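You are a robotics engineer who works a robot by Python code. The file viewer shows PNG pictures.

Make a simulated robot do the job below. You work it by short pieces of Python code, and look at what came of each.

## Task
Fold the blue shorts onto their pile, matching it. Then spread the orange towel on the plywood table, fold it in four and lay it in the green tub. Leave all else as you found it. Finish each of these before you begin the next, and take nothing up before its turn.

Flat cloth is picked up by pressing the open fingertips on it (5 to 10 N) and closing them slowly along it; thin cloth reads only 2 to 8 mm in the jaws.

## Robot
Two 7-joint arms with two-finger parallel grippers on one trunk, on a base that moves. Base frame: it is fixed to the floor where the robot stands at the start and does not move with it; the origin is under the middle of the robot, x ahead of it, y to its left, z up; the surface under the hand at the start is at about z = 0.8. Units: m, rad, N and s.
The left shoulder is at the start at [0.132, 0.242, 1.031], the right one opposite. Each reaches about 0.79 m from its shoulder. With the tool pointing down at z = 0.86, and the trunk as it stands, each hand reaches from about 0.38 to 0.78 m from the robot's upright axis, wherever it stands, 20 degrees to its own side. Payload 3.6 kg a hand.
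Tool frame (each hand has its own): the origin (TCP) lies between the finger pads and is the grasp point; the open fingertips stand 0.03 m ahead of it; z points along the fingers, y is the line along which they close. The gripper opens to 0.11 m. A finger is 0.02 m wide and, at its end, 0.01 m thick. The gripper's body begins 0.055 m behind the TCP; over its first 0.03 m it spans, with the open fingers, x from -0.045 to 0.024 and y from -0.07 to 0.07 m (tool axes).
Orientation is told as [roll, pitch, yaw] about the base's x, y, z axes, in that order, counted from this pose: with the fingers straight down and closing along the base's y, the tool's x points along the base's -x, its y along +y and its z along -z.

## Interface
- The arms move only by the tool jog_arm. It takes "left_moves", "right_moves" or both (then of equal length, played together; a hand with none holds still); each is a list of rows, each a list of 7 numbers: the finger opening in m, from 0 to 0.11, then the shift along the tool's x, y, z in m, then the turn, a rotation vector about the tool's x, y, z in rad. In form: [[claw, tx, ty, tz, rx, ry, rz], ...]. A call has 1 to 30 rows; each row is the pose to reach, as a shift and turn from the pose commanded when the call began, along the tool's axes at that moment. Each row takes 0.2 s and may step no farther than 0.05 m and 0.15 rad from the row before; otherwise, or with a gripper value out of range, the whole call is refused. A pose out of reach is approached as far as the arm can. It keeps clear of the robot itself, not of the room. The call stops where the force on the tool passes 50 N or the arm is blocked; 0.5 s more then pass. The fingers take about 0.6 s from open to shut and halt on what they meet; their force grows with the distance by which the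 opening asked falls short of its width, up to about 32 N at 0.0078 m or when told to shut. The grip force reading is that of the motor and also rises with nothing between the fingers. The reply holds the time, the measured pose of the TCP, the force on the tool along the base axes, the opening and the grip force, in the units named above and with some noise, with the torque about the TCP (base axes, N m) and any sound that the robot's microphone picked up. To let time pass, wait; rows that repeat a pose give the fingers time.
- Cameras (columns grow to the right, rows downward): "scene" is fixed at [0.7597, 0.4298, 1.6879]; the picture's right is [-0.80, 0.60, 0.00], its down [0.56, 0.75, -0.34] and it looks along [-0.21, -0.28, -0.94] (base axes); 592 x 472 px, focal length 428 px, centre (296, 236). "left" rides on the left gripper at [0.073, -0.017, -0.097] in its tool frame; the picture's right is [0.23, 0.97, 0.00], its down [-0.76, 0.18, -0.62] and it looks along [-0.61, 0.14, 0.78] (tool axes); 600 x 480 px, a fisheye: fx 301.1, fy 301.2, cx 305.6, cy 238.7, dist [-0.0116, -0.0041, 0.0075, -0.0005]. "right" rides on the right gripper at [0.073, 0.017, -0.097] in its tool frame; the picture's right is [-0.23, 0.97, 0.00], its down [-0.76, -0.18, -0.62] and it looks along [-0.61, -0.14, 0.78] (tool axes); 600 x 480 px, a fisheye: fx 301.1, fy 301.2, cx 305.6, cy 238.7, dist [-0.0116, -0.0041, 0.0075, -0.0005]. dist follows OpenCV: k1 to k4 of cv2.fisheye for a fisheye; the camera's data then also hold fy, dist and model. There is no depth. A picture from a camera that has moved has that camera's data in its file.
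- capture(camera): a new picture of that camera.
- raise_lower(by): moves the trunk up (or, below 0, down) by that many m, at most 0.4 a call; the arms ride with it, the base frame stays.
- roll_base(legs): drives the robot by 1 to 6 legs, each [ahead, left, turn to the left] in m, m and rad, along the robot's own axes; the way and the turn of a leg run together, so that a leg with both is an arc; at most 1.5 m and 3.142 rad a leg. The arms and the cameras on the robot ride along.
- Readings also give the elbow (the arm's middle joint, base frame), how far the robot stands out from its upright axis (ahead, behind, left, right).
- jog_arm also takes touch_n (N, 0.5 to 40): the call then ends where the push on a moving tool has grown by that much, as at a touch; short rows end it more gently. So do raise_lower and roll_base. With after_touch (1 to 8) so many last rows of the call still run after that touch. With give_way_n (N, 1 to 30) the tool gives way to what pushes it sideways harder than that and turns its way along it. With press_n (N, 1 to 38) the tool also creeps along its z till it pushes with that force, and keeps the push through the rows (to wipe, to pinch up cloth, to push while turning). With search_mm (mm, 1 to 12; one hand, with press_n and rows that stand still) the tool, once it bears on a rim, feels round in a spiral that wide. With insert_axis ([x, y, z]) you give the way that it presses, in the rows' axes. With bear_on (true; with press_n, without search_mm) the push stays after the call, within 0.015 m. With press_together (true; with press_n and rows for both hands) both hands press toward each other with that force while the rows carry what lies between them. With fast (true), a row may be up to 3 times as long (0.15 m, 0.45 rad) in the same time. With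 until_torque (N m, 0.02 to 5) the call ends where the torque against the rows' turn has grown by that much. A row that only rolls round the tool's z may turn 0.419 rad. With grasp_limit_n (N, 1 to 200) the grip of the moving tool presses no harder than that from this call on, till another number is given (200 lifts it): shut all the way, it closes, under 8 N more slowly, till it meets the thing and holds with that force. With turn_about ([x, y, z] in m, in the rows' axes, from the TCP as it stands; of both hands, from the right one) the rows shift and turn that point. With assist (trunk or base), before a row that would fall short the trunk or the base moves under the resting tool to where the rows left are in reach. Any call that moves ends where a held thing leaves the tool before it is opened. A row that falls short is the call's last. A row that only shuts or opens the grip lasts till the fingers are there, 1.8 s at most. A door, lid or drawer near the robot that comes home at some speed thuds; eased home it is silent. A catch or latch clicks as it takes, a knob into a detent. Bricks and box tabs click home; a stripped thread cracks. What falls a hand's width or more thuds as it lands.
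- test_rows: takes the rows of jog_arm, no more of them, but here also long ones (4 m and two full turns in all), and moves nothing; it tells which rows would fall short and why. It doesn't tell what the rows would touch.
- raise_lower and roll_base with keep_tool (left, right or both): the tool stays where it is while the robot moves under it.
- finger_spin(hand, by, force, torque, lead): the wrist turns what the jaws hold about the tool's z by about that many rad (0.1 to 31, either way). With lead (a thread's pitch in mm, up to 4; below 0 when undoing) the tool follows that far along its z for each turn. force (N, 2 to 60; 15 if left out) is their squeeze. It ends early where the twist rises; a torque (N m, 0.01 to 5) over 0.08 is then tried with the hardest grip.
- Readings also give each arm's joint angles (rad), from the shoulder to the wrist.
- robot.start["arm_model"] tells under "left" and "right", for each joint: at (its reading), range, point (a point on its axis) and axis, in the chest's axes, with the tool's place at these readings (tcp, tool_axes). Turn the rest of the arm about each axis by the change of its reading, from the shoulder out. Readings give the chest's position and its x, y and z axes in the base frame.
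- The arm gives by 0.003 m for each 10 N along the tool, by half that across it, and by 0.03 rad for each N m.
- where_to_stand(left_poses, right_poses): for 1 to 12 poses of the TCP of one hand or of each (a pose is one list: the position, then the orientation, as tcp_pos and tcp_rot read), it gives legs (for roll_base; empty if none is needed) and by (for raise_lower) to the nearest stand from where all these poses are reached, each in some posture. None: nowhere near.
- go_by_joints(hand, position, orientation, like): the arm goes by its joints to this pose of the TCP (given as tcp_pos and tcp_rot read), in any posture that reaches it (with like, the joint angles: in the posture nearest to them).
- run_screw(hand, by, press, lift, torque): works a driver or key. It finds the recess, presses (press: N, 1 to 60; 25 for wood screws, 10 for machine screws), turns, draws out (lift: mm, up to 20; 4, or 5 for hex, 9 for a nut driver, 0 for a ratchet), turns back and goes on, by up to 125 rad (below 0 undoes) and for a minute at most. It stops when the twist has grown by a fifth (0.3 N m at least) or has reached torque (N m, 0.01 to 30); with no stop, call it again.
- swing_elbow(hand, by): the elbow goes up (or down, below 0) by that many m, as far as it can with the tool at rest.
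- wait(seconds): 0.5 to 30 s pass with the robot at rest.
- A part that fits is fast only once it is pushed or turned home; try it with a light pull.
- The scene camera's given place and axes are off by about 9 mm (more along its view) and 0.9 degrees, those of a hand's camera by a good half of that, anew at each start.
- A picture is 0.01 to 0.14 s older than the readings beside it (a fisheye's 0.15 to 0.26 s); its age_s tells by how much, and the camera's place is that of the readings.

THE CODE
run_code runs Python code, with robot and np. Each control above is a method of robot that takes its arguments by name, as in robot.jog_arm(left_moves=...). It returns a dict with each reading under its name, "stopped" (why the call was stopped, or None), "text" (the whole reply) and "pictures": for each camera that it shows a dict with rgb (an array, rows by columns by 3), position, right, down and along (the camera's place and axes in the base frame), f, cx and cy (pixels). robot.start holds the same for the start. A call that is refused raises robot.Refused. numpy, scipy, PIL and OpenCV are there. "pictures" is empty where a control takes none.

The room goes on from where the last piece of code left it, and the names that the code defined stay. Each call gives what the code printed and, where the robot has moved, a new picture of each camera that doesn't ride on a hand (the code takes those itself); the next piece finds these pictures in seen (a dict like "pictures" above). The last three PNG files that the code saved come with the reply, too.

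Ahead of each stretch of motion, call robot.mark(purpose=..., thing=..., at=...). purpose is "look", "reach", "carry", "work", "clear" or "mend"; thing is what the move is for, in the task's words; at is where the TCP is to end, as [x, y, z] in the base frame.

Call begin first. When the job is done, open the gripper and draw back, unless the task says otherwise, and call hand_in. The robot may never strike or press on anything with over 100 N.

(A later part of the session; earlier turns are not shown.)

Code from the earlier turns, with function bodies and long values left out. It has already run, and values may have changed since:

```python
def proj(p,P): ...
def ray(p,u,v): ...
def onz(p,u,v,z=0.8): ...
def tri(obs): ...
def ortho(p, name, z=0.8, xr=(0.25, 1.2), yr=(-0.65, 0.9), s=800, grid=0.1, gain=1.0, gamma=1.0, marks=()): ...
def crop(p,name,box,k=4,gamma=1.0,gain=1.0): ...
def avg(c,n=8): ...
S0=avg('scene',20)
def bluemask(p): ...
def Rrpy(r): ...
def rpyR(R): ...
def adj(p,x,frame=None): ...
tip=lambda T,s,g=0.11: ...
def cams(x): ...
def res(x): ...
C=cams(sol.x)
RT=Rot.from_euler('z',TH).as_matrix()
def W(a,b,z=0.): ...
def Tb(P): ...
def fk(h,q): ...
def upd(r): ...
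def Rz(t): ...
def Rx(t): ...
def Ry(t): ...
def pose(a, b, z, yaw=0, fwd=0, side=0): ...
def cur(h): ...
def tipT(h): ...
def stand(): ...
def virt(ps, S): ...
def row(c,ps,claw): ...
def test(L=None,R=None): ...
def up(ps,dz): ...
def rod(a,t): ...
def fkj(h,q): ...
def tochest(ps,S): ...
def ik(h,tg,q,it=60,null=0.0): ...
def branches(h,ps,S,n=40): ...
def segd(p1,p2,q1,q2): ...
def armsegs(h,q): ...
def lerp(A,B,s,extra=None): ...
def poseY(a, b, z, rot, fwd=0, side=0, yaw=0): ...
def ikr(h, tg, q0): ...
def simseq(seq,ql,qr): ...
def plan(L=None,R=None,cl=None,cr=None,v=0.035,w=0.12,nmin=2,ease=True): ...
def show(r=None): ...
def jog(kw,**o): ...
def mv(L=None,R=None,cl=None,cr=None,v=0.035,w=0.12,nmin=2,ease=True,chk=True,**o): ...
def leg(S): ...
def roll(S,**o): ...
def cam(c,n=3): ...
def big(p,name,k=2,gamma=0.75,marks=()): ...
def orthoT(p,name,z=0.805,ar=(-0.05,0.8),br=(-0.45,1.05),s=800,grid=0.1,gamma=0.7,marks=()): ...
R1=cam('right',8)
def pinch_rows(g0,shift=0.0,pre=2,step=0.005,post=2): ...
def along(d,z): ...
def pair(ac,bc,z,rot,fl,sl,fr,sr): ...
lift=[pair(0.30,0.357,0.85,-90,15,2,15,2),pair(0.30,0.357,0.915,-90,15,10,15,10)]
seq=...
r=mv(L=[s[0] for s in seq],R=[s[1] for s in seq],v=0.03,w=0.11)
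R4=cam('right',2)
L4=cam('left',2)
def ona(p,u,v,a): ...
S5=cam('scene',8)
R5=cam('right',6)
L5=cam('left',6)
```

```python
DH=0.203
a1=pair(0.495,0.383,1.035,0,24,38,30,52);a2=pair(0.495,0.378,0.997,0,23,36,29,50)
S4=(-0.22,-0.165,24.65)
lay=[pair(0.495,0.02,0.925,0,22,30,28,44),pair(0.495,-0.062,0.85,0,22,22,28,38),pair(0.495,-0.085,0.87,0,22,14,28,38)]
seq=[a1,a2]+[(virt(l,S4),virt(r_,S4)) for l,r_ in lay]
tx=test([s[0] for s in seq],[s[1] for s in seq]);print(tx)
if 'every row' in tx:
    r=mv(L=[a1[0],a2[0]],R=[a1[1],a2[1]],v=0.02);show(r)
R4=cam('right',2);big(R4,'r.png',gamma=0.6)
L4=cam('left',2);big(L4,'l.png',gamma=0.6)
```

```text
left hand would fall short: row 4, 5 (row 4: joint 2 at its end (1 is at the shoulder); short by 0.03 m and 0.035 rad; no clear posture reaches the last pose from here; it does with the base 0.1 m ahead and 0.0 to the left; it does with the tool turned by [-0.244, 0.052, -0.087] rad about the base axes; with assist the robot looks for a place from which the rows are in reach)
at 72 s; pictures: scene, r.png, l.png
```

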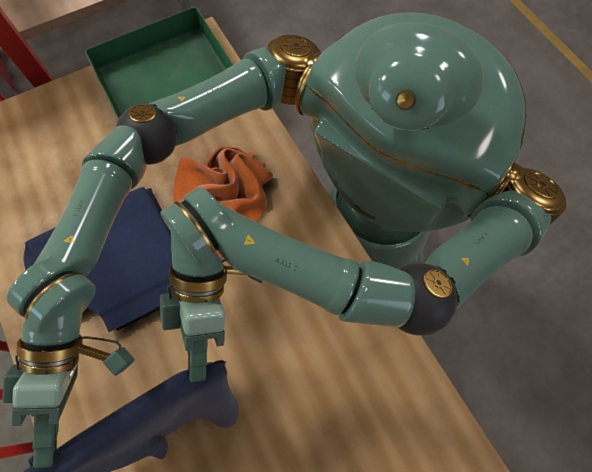

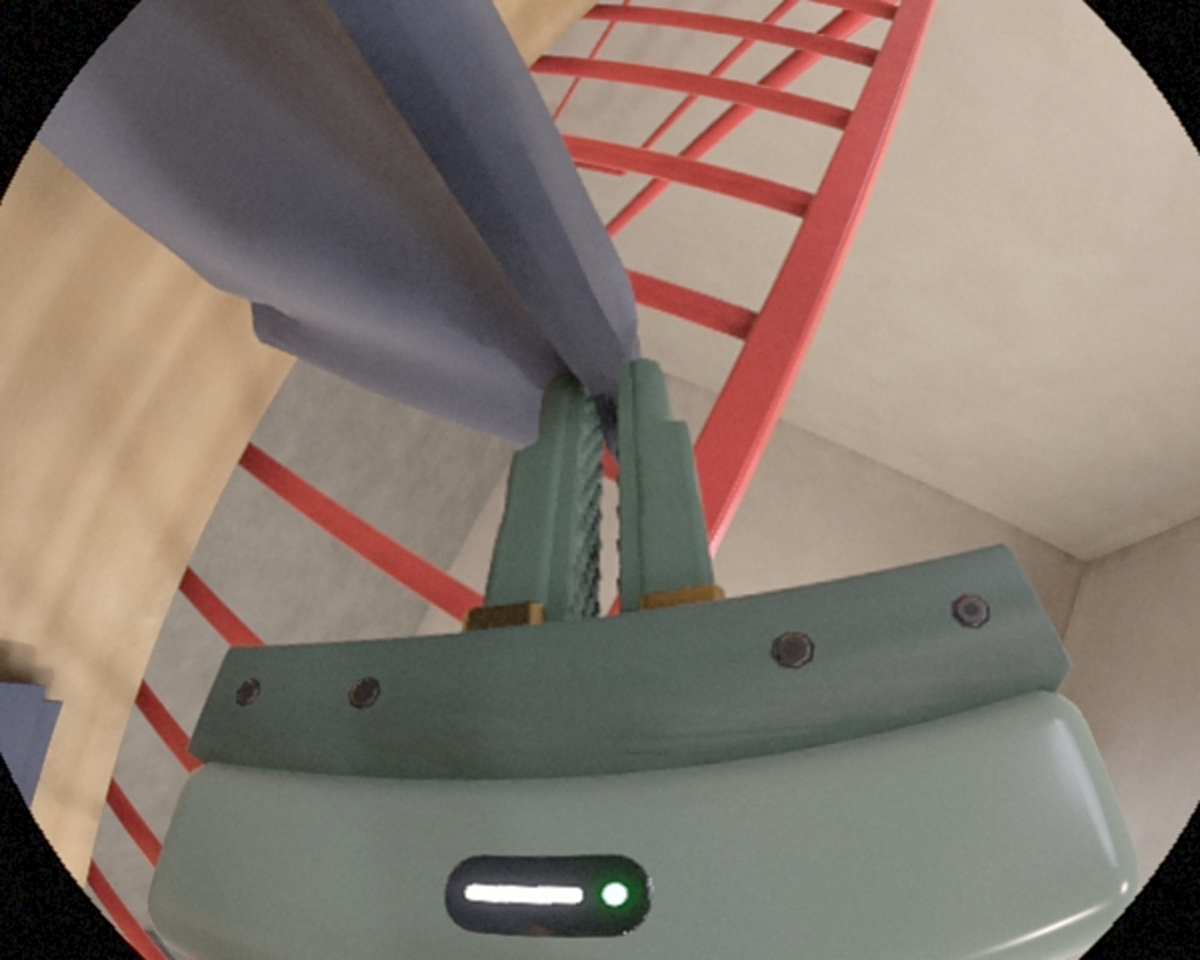

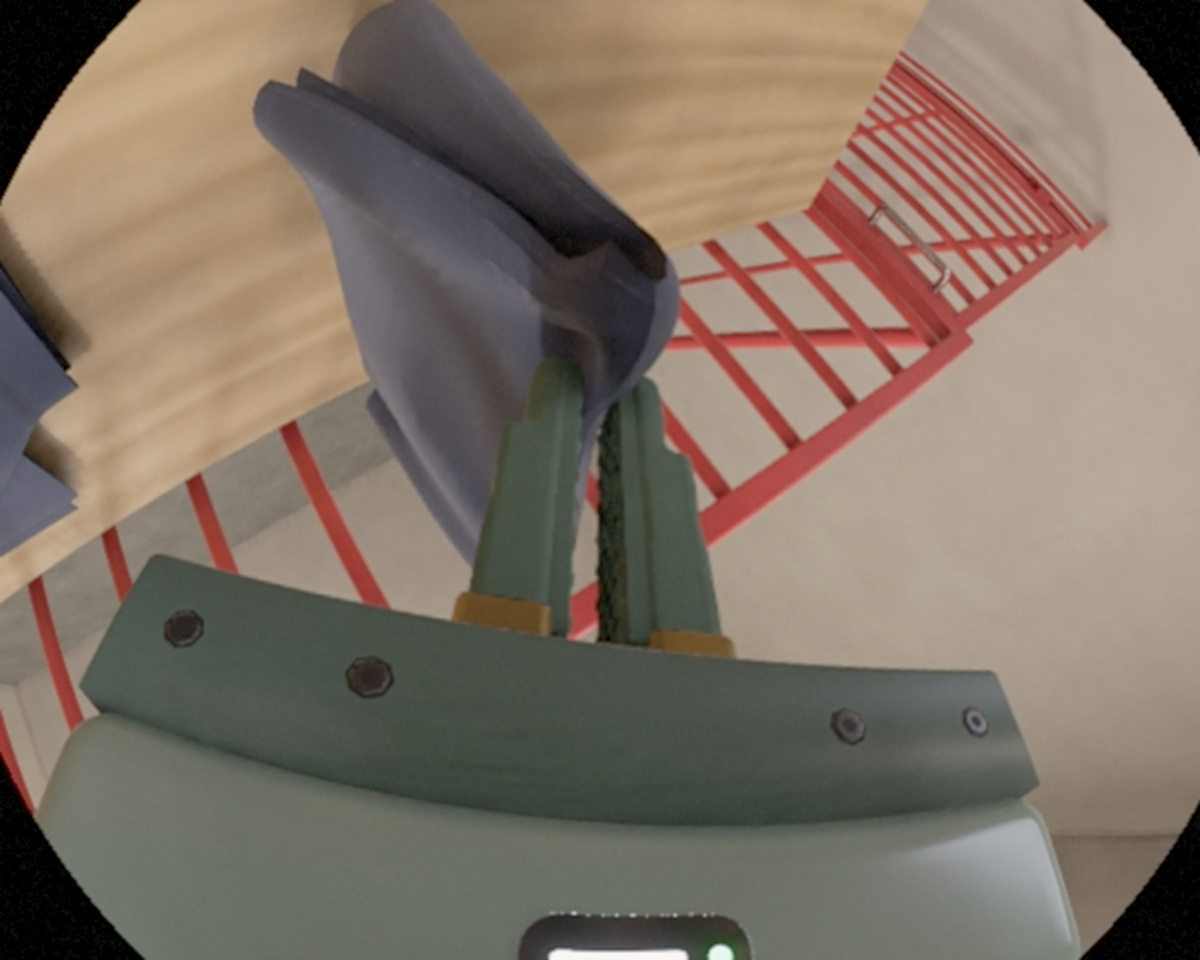

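```python
S4=(-0.22,-0.195,23)
lay=[pair(0.495,0.02,0.925,0,22,32,28,44),pair(0.495,-0.062,0.85,0,22,30,28,38),pair(0.495,-0.085,0.87,0,22,22,28,38)]
seq=[a1,a2]+[(virt(l,S4),virt(r_,S4)) for l,r_ in lay]
tx=test([s[0] for s in seq],[s[1] for s in seq]);print(tx)
r=mv(L=[a1[0],a2[0]],R=[a1[1],a2[1]],v=0.02);show(r)
R4=cam('right',2);big(R4,'r.png',gamma=0.6)
L4=cam('left',2);big(L4,'l.png',gamma=0.6)
```

```text
every row is in reach
left joints allow a turn about the tool's z of: [4.538, -2.094]|right joints allow a turn about the tool's z of: [5.236, -0.873]
left tip [0.3924 0.3768 0.9962] rot [ 38.2 -18.3 -14.1] gap 0.0065 gf 14.7 F [2.1, -0.3, -1.6] q [ 2.13 -0.13 -1.47  1.12  1.88 -2.33  1.4 ]
right tip [0.5987 0.3781 0.9962] rot [ 54.2 -18.2 -23.6] gap 0.0065 gf 19.3 F [-2.8, -0.7, -1.0] q [ 2.04  0.33 -1.57  0.87 -1.76  0.84 -2.12]
stand [-0.221  0.115 24.655] chest [0.3206, 0.1769, 1.0381] t 73.2
at 74 s; pictures: scene, r.png, l.png
```

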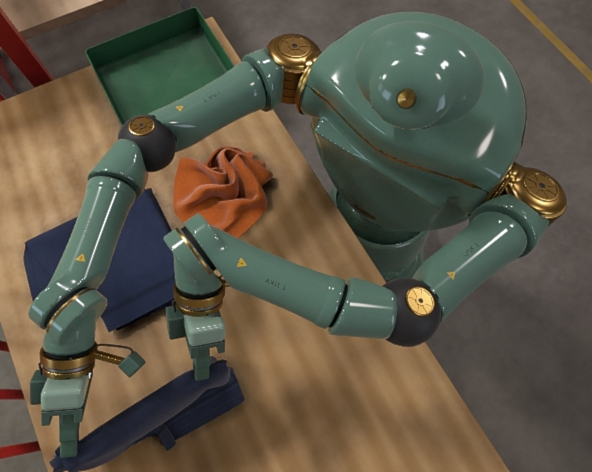

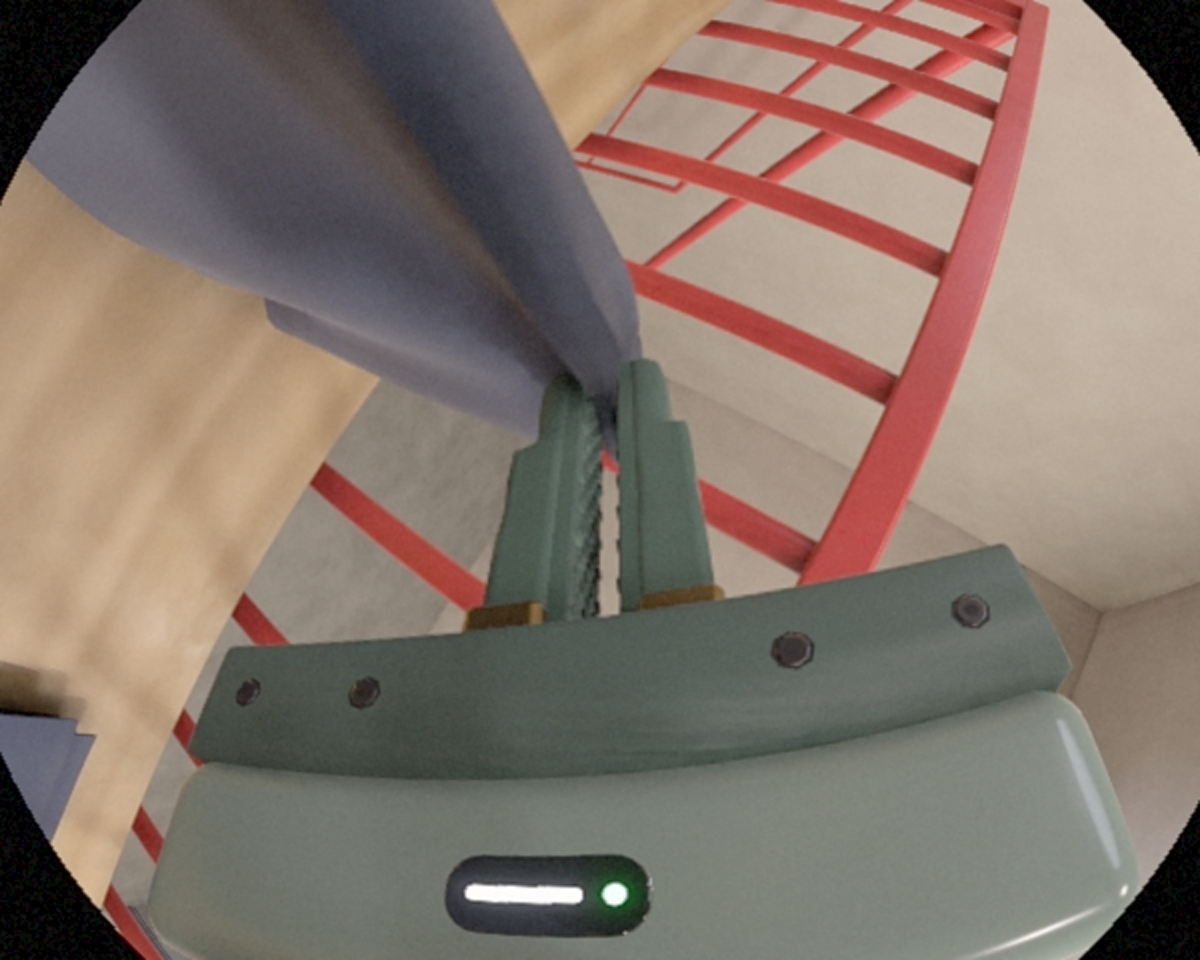

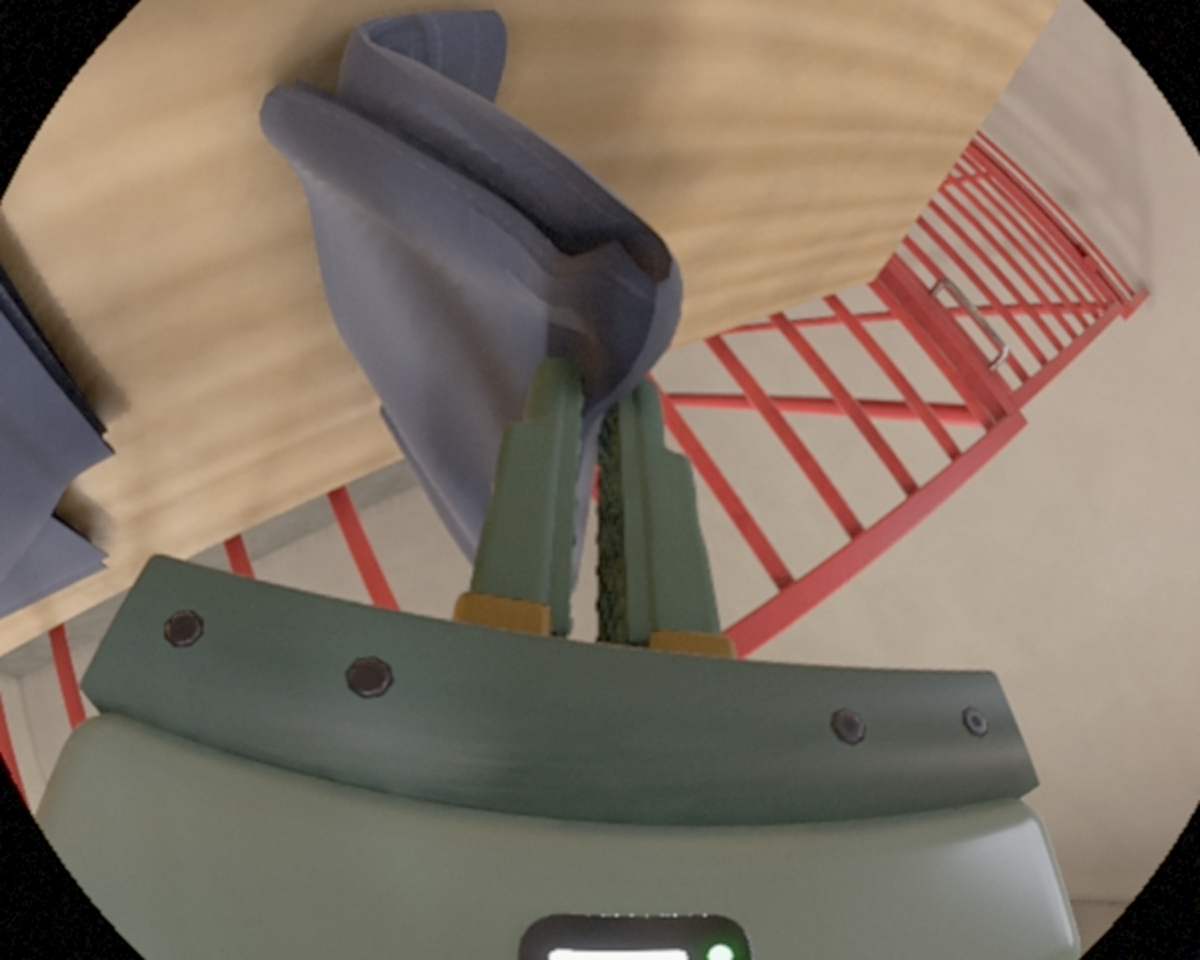

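```python
s=stand()
r=roll((-0.22,s[1]-0.232,s[2]));show(r)
R4=cam('right',2);big(R4,'r.png',gamma=0.6)
L4=cam('left',2);big(L4,'l.png',gamma=0.6)
S5=cam('scene',4);crop(S5,'c1.png',(0,130,300,430),4,gamma=0.6)
```

```text
left tip [0.394  0.1461 0.9958] rot [ 38.1 -18.3 -14. ] gap 0.0065 gf 14.8 F [2.5, -0.1, -1.8] q [ 2.13 -0.13 -1.47  1.12  1.88 -2.33  1.4 ]
right tip [0.6    0.1476 0.9959] rot [ 54.1 -18.1 -23.6] gap 0.0065 gf 20.5 F [-2.8, -0.6, -0.8] q [ 2.04  0.33 -1.57  0.87 -1.76  0.84 -2.12]
stand [-0.217 -0.117 24.941] chest [0.2916, -0.0529, 1.0381] t 75.7
at 77 s; pictures: scene, r.png, l.png, c1.png
```

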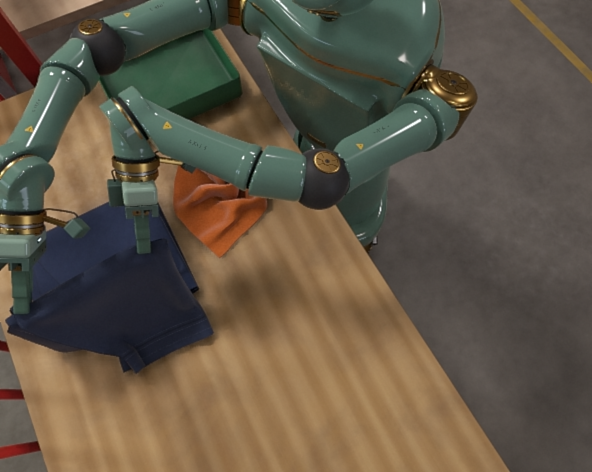

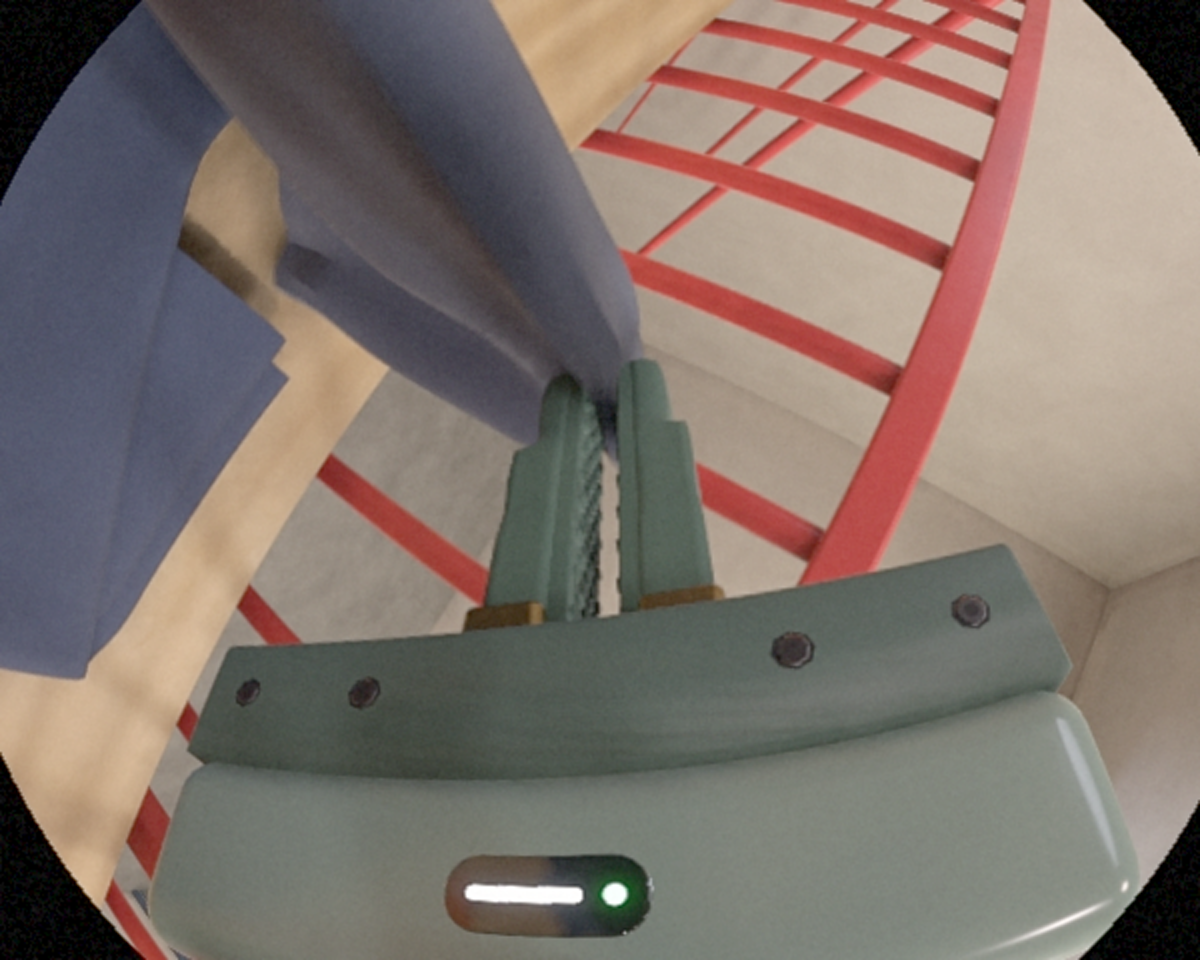

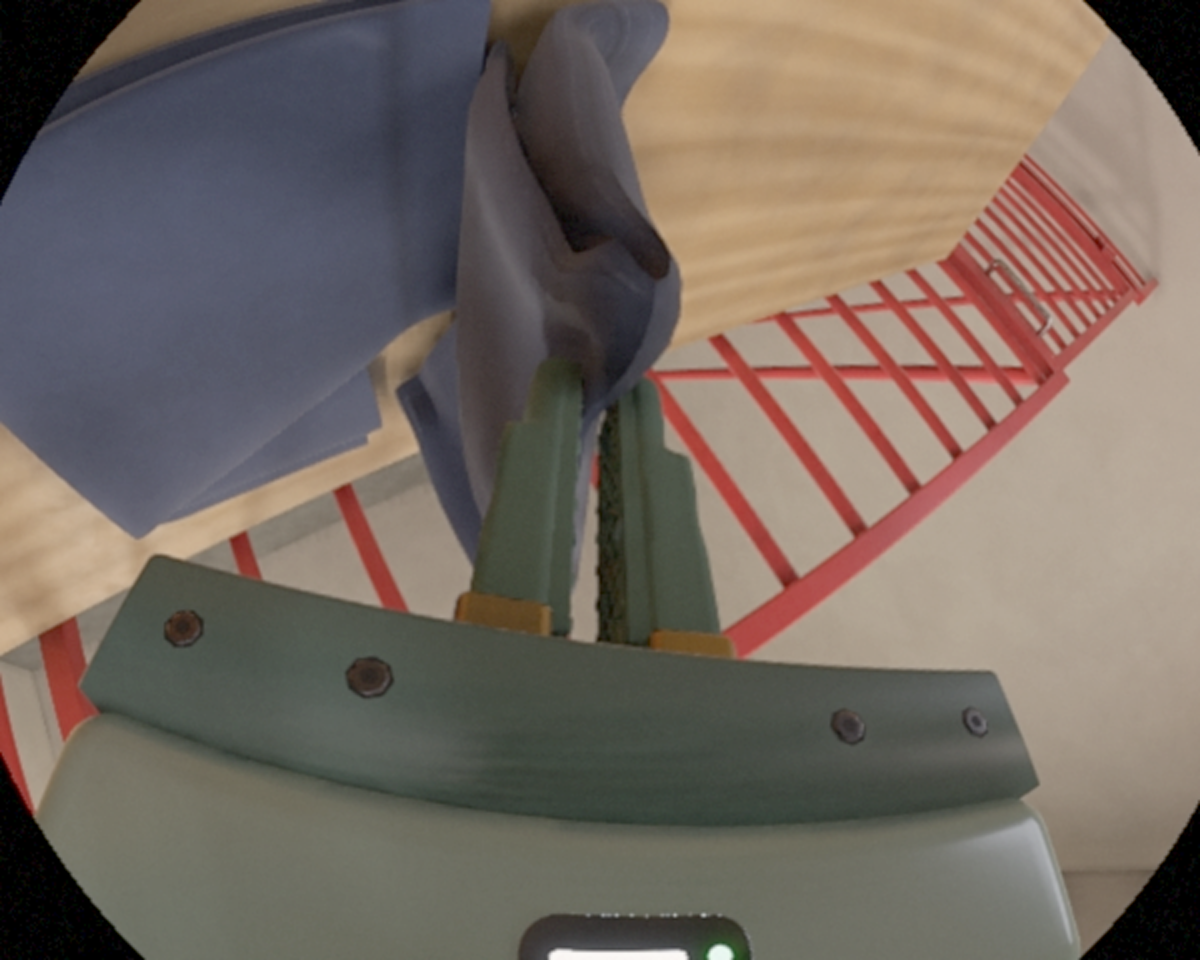

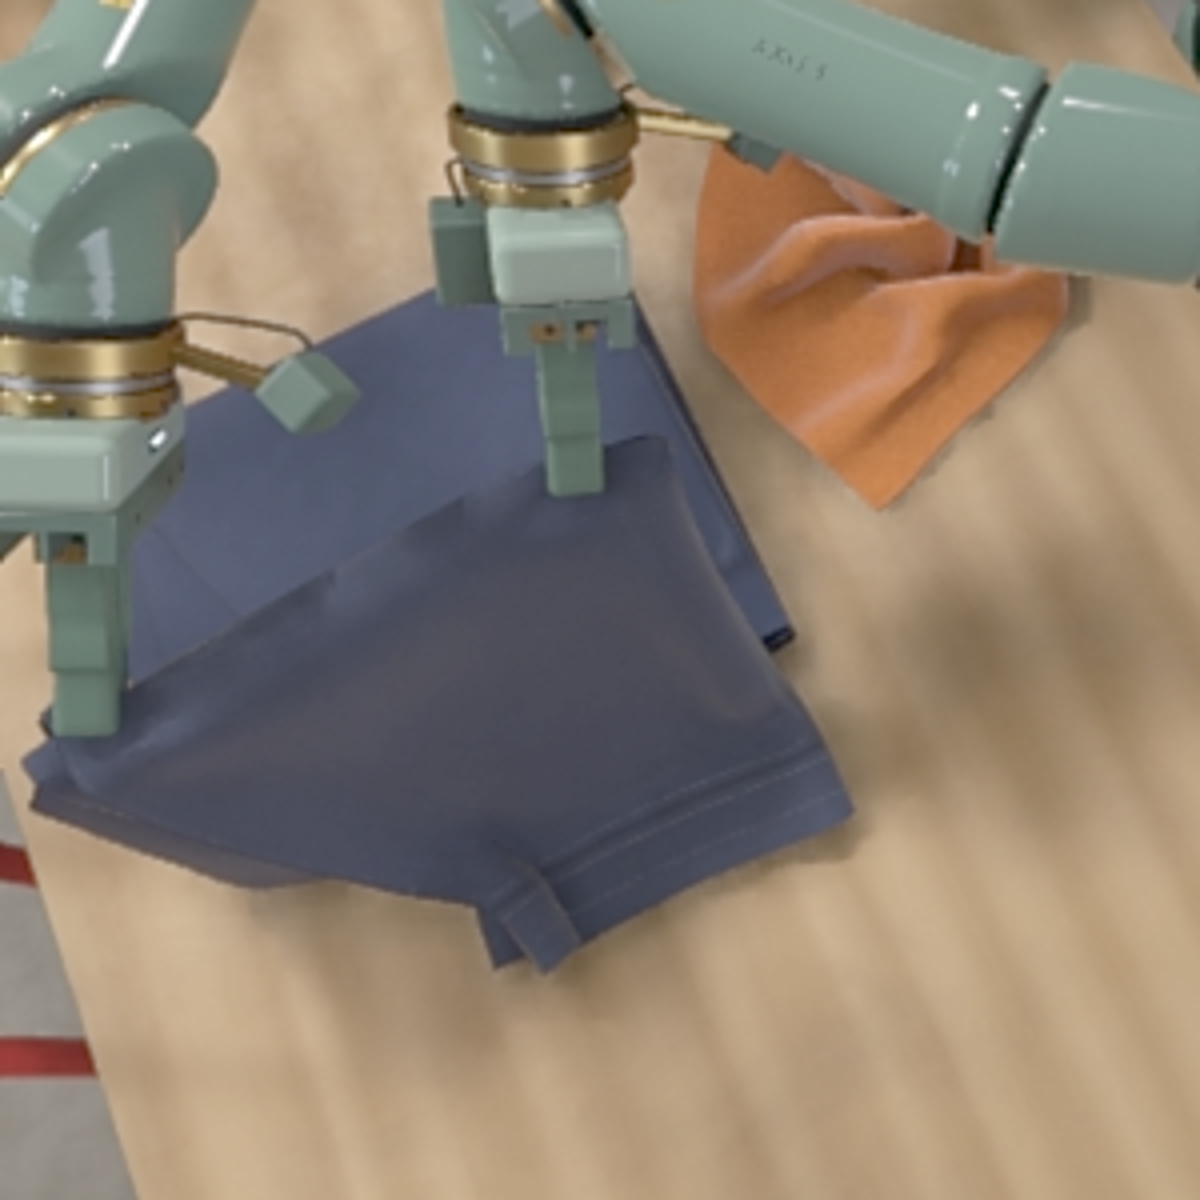

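```python
DH=0.205
b1=pair(0.496,0.105,0.984,0,23,33,29,48);b2=pair(0.496,0.083,0.95,0,23,31,29,46);b3=pair(0.496,0.072,0.912,0,22,30,28,44)
S4=(-0.217,-0.205,24.9)
lay=[pair(0.496,-0.016,0.912,0,22,30,28,44),pair(0.496,-0.062,0.85,0,22,28,28,38),pair(0.496,-0.085,0.87,0,22,20,28,38)]
seq=[b1,b2,b3]+[(virt(l,S4),virt(r_,S4)) for l,r_ in lay]
tx=test([s[0] for s in seq],[s[1] for s in seq]);print(tx)
r=mv(L=[b1[0],b2[0],b3[0]],R=[b1[1],b2[1],b3[1]],v=0.018);show(r)
R4=cam('right',2);big(R4,'r.png',gamma=0.6)
L4=cam('left',2);big(L4,'l.png',gamma=0.6)
S5=cam('scene',4);crop(S5,'c1.png',(0,130,300,430),4,gamma=0.6)
```

```text
every row is in reach
left joints allow a turn about the tool's z of: [4.538, -1.571]|right joints allow a turn about the tool's z of: [5.585, -0.873]
left tip [0.3937 0.0705 0.912 ] rot [ 32.  -19.2 -11.4] gap 0.0065 gf 14.9 F [1.8, -0.6, -1.1] q [ 2.   -0.27 -1.52  1.07  1.8  -2.2   1.5 ]
right tip [0.5982 0.0709 0.9124] rot [ 47.6 -19.8 -20.4] gap 0.0065 gf 20.0 F [-2.7, -1.0, -0.4] q [ 1.96  0.56 -1.64  1.14 -1.83  0.81 -2.08]
stand [-0.217 -0.116 24.941] chest [0.2914, -0.0539, 1.0382] t 78.8
at 79 s; pictures: scene, r.png, l.png, c1.png
```

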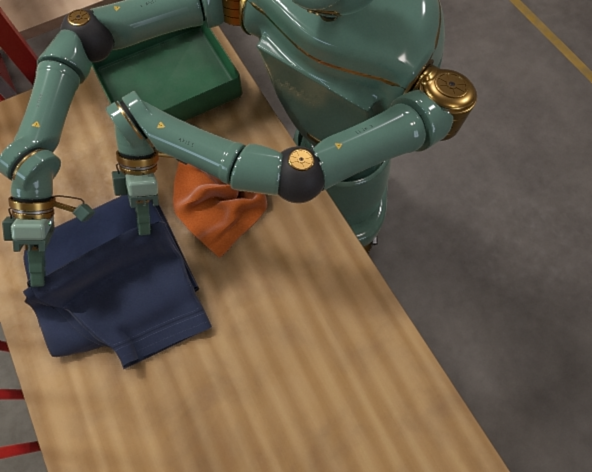

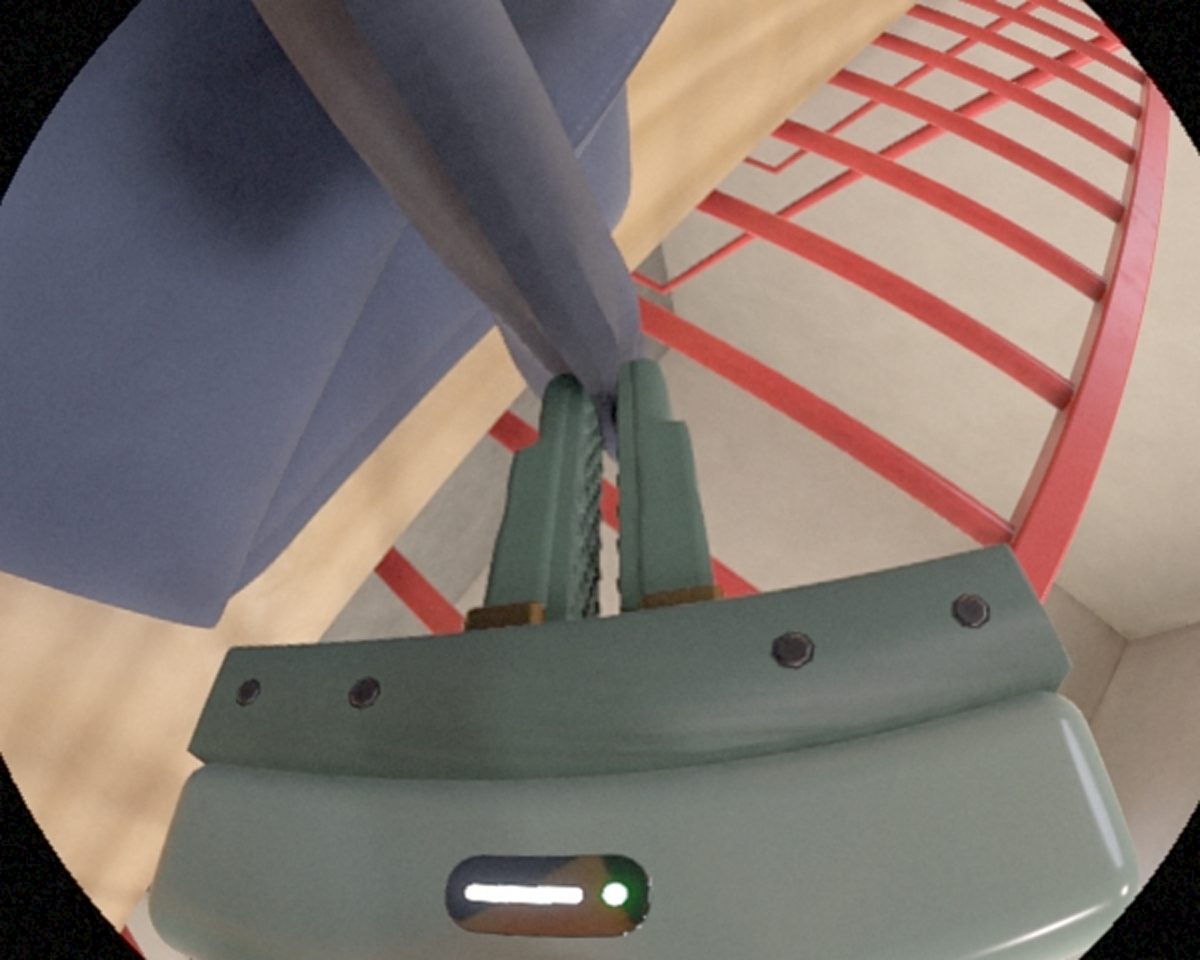

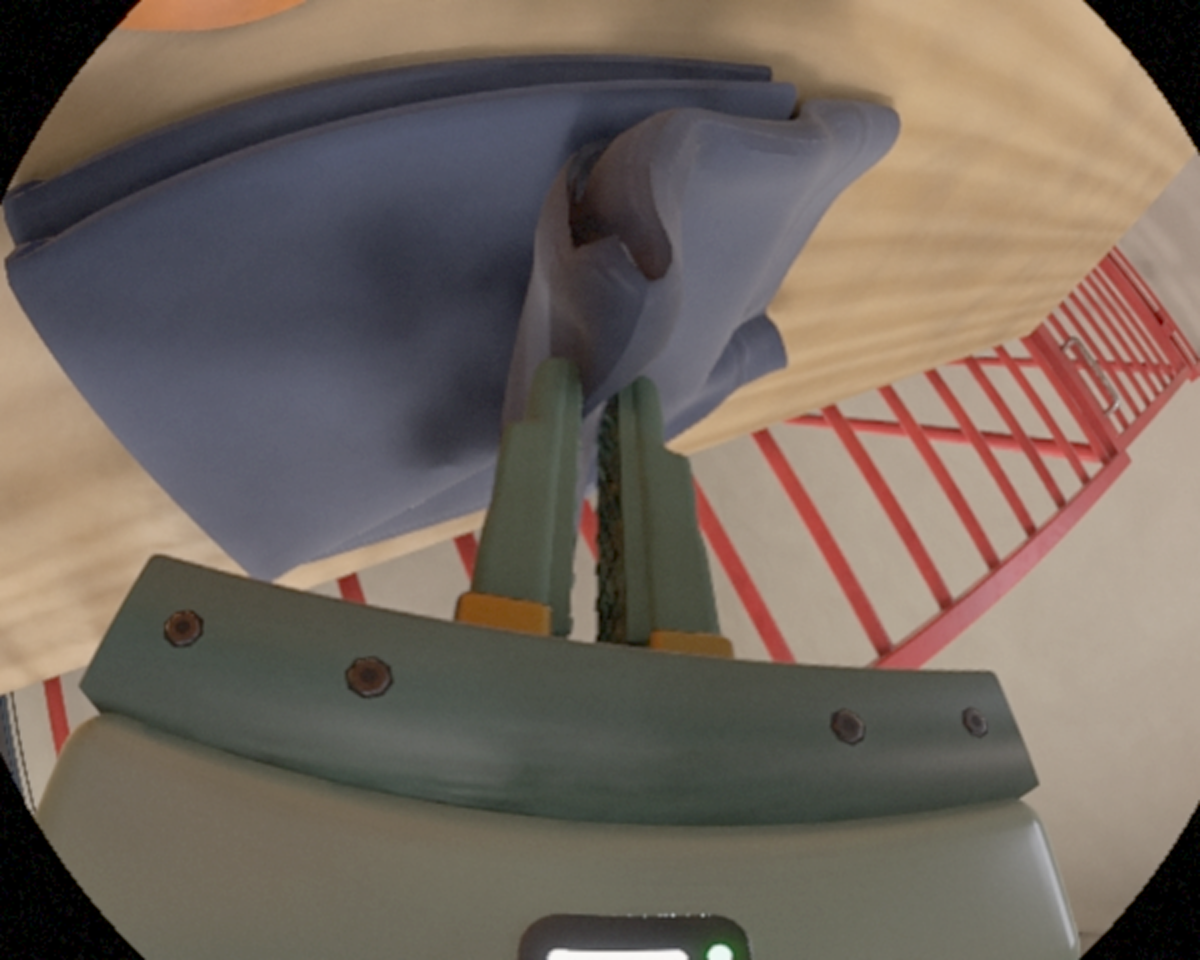

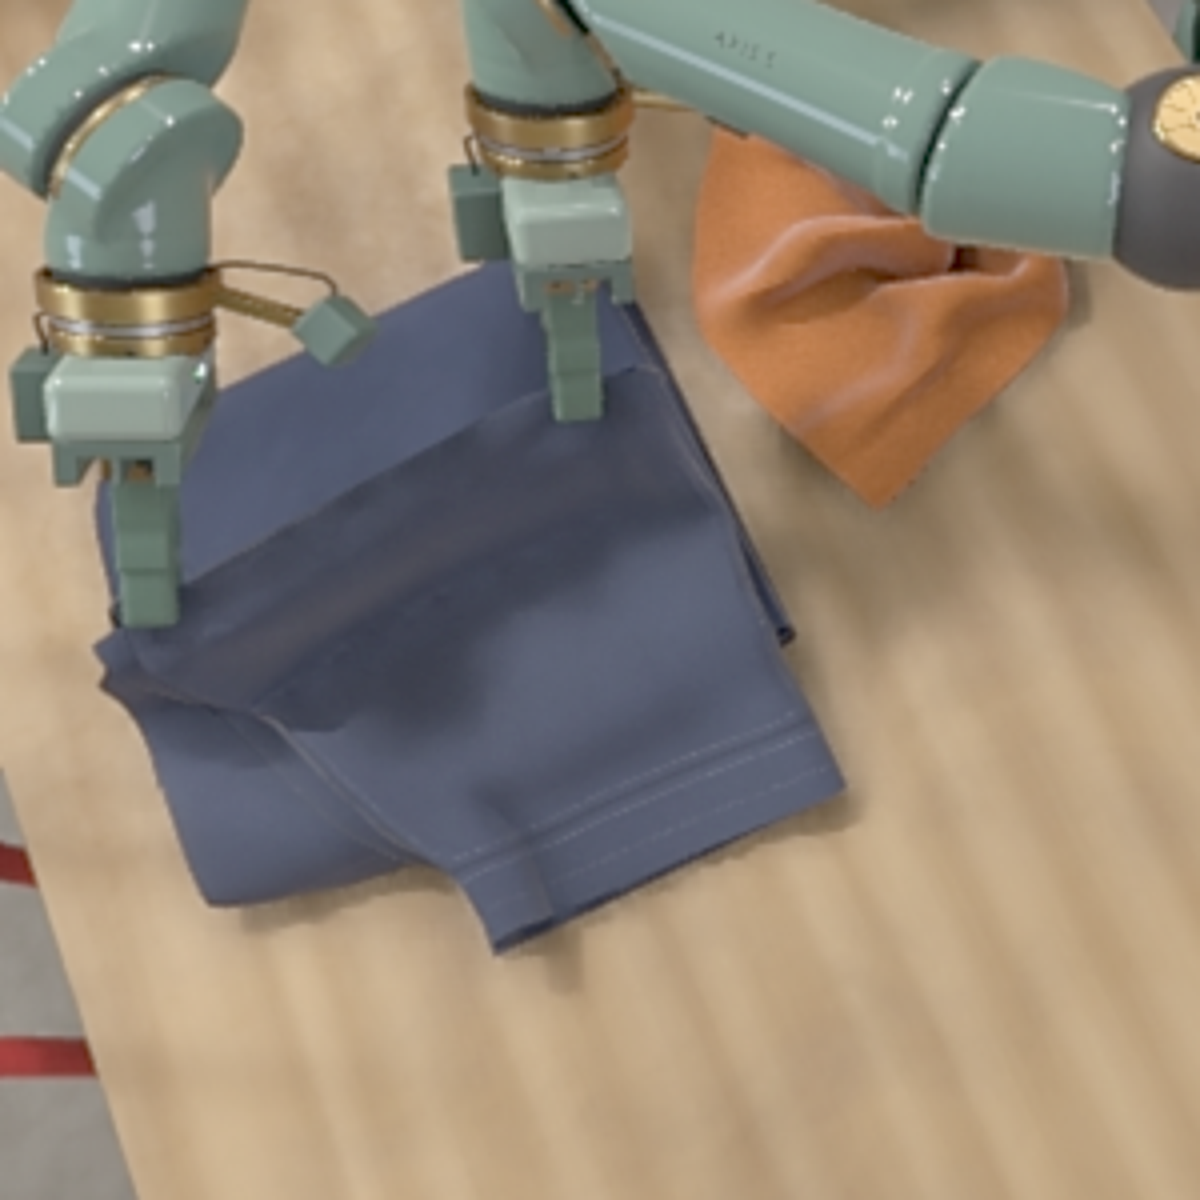

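```python
r=roll((-0.217,-0.205,24.9));show(r)
R4=cam('right',2);big(R4,'r.png',gamma=0.6)
L4=cam('left',2);big(L4,'l.png',gamma=0.6)
S5=cam('scene',6)
PILE=[(0.352,0.183),(0.542,0.183),(0.546,0.142),(0.562,0.117),(0.641,0.117),(0.631,-0.081),(0.361,-0.083)]
orthoT(S5,'o_s.png',z=0.84,ar=(0.3,0.72),br=(-0.15,0.3),s=2200,grid=0.05,gamma=0.6,marks=PILE)
```

```text
left tip [ 0.3938 -0.0182  0.9127] rot [ 32.  -19.2 -11.4] gap 0.0062 gf 14.4 F [1.7, -0.3, -1.5] q [ 2.   -0.27 -1.52  1.07  1.8  -2.2   1.5 ]
right tip [ 0.5986 -0.0181  0.9127] rot [ 47.6 -19.7 -20.4] gap 0.0065 gf 19.4 F [-2.4, -0.7, -0.3] q [ 1.96  0.56 -1.64  1.14 -1.83  0.81 -2.08]
stand [-0.214 -0.211 24.655] chest [0.2798, -0.1424, 1.0384] t 80.2
at 81 s; pictures: scene, r.png, l.png, o_s.png
```

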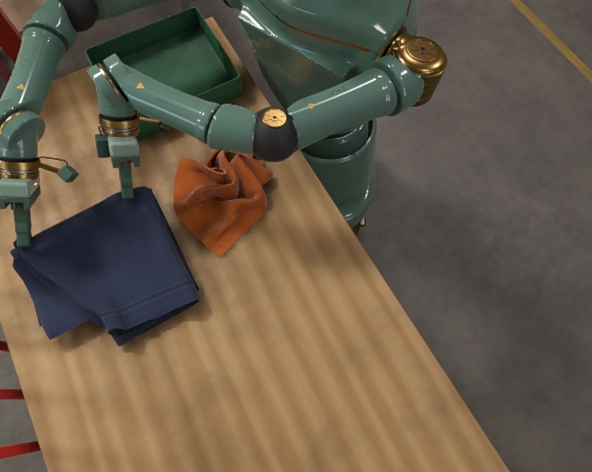

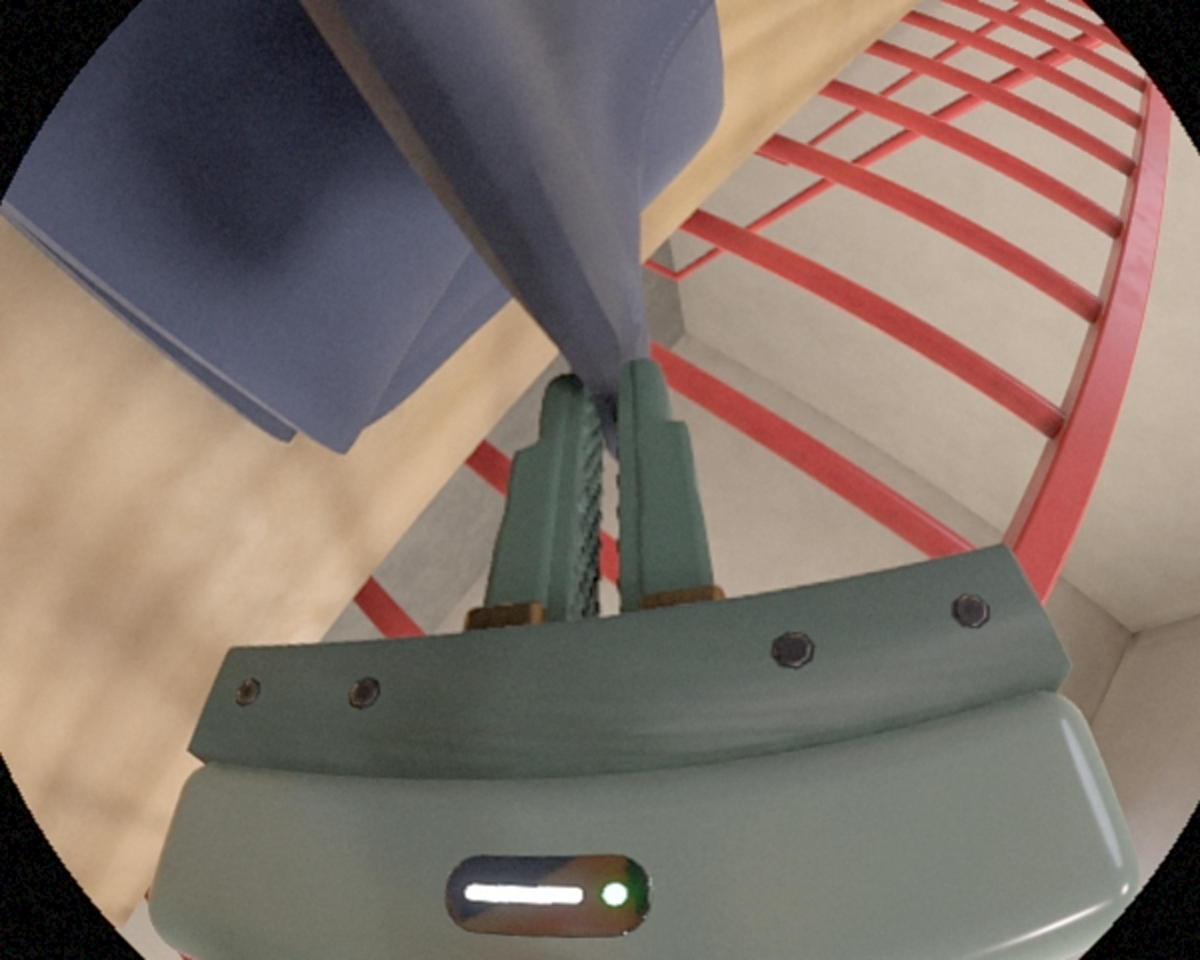

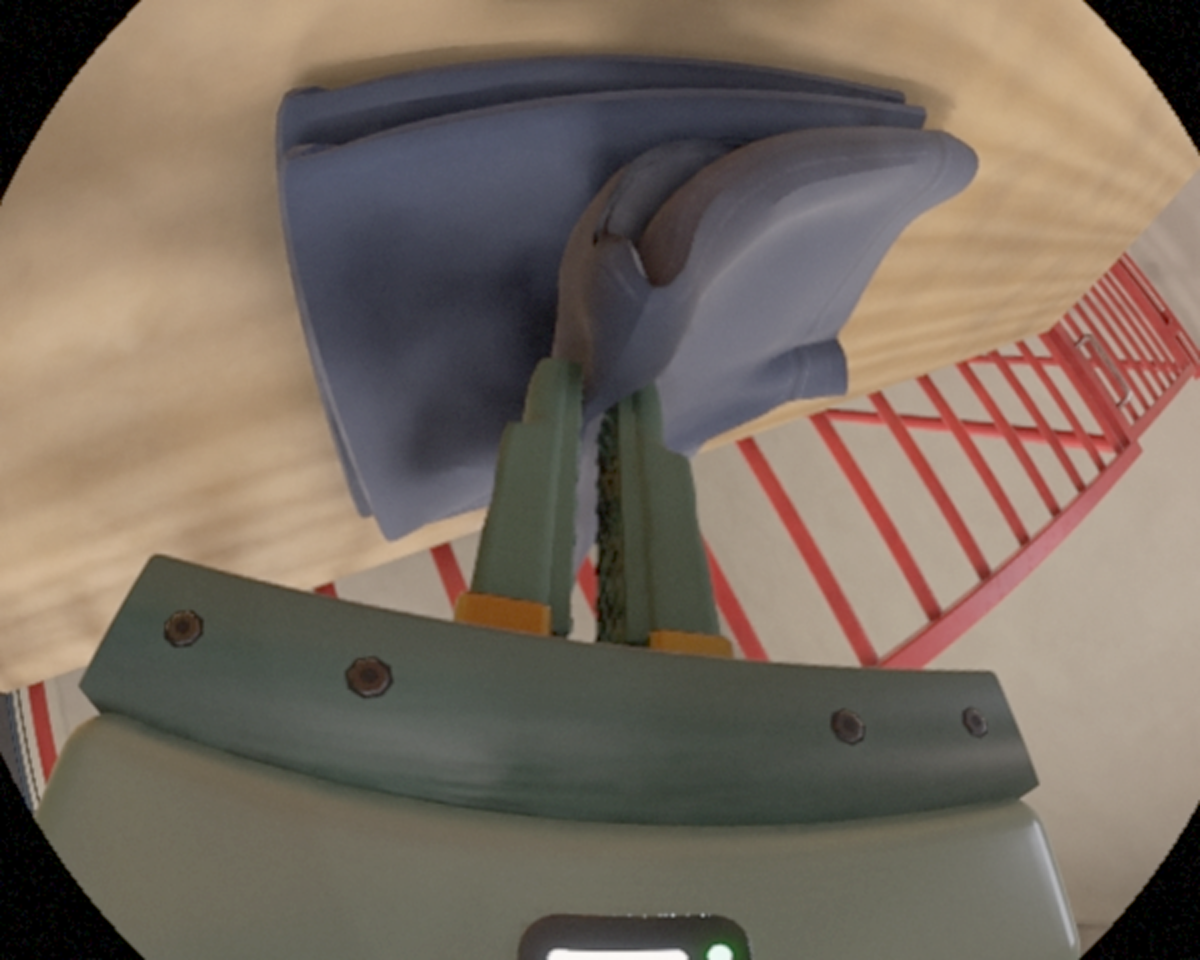

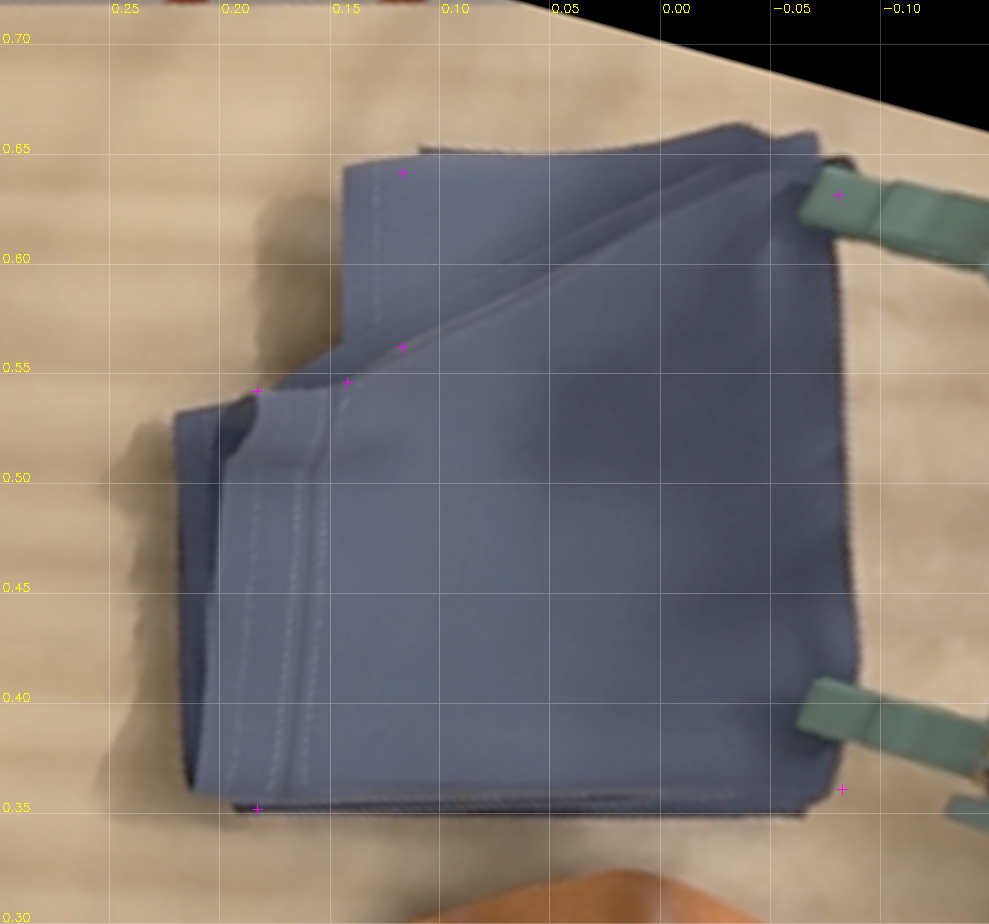

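```python
crop(S0,'c1.png',(75,0,255,150),6,gamma=0.6)
S_=C['S']
for nm,o in [('far-left rim',[(S_,124,124),(R1,189,153.5)]),('far-left foot',[(S_,136,141),(R1,206,100)]),('far-right rim',[(S_,86,51.5),(R1,73,255)]),('near-left rim',[(S_,240,77),(C['R'],118,170)]),('near-left foot',[(S_,242,93),(C['R'],148,142)])]:
    X,e=tri(o);print(nm,Tb(X).round(3),e)
def hull(ps,g):
    P,Rm=ps;pts=[]
    for x in(-0.045,0.024):
        for y in(-0.07,0.07):
            for z in(-0.055,-0.085): pts.append(P+Rm@np.array([x,y,z]))
    return np.array([Tb(p) for p in pts])
for ps in (pair(0.496,-0.066,0.848,0,22,26,28,38)[0],pair(0.496,-0.09,0.868,0,22,18,28,38)[0]):
    print(hull(ps,0.03).round(3),Tb(ps[0]+ps[1]@np.array([0.073,-0.017,-0.097])).round(3))
```

```text
far-left rim [ 0.335 -0.206  0.889] [array([0.7, 0.9]), array([-2. ,  3.1])]
far-left foot [ 0.331 -0.201  0.83 ] [array([0.2, 0.1]), array([-0.1,  0.6])]
far-right rim [ 0.343 -0.471  0.864] [array([-0.3,  0.4]), array([-0.9, -0.1])]
near-left rim [ 0.049 -0.216  0.871] [array([-0.1, -0.4]), array([ 0.9, -0.4])]
near-left foot [ 0.049 -0.22   0.808] [array([0.2, 0.3]), array([-0.7,  0.5])]
[[ 0.403 -0.171  0.903]
 [ 0.392 -0.183  0.928]
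 [ 0.403 -0.045  0.965]
 [ 0.392 -0.057  0.99 ]
 [ 0.339 -0.16   0.88 ]
 [ 0.328 -0.172  0.905]
 [ 0.339 -0.034  0.941]
 [ 0.328 -0.046  0.966]] [ 0.278 -0.121  0.922]
[[ 0.403 -0.186  0.937]
 [ 0.392 -0.195  0.964]
 [ 0.403 -0.053  0.981]
 [ 0.392 -0.062  1.007]
 [ 0.339 -0.178  0.913]
 [ 0.328 -0.187  0.939]
 [ 0.339 -0.045  0.956]
 [ 0.328 -0.054  0.982]] [ 0.278 -0.134  0.949]
at 81 s; pictures: c1.png
```

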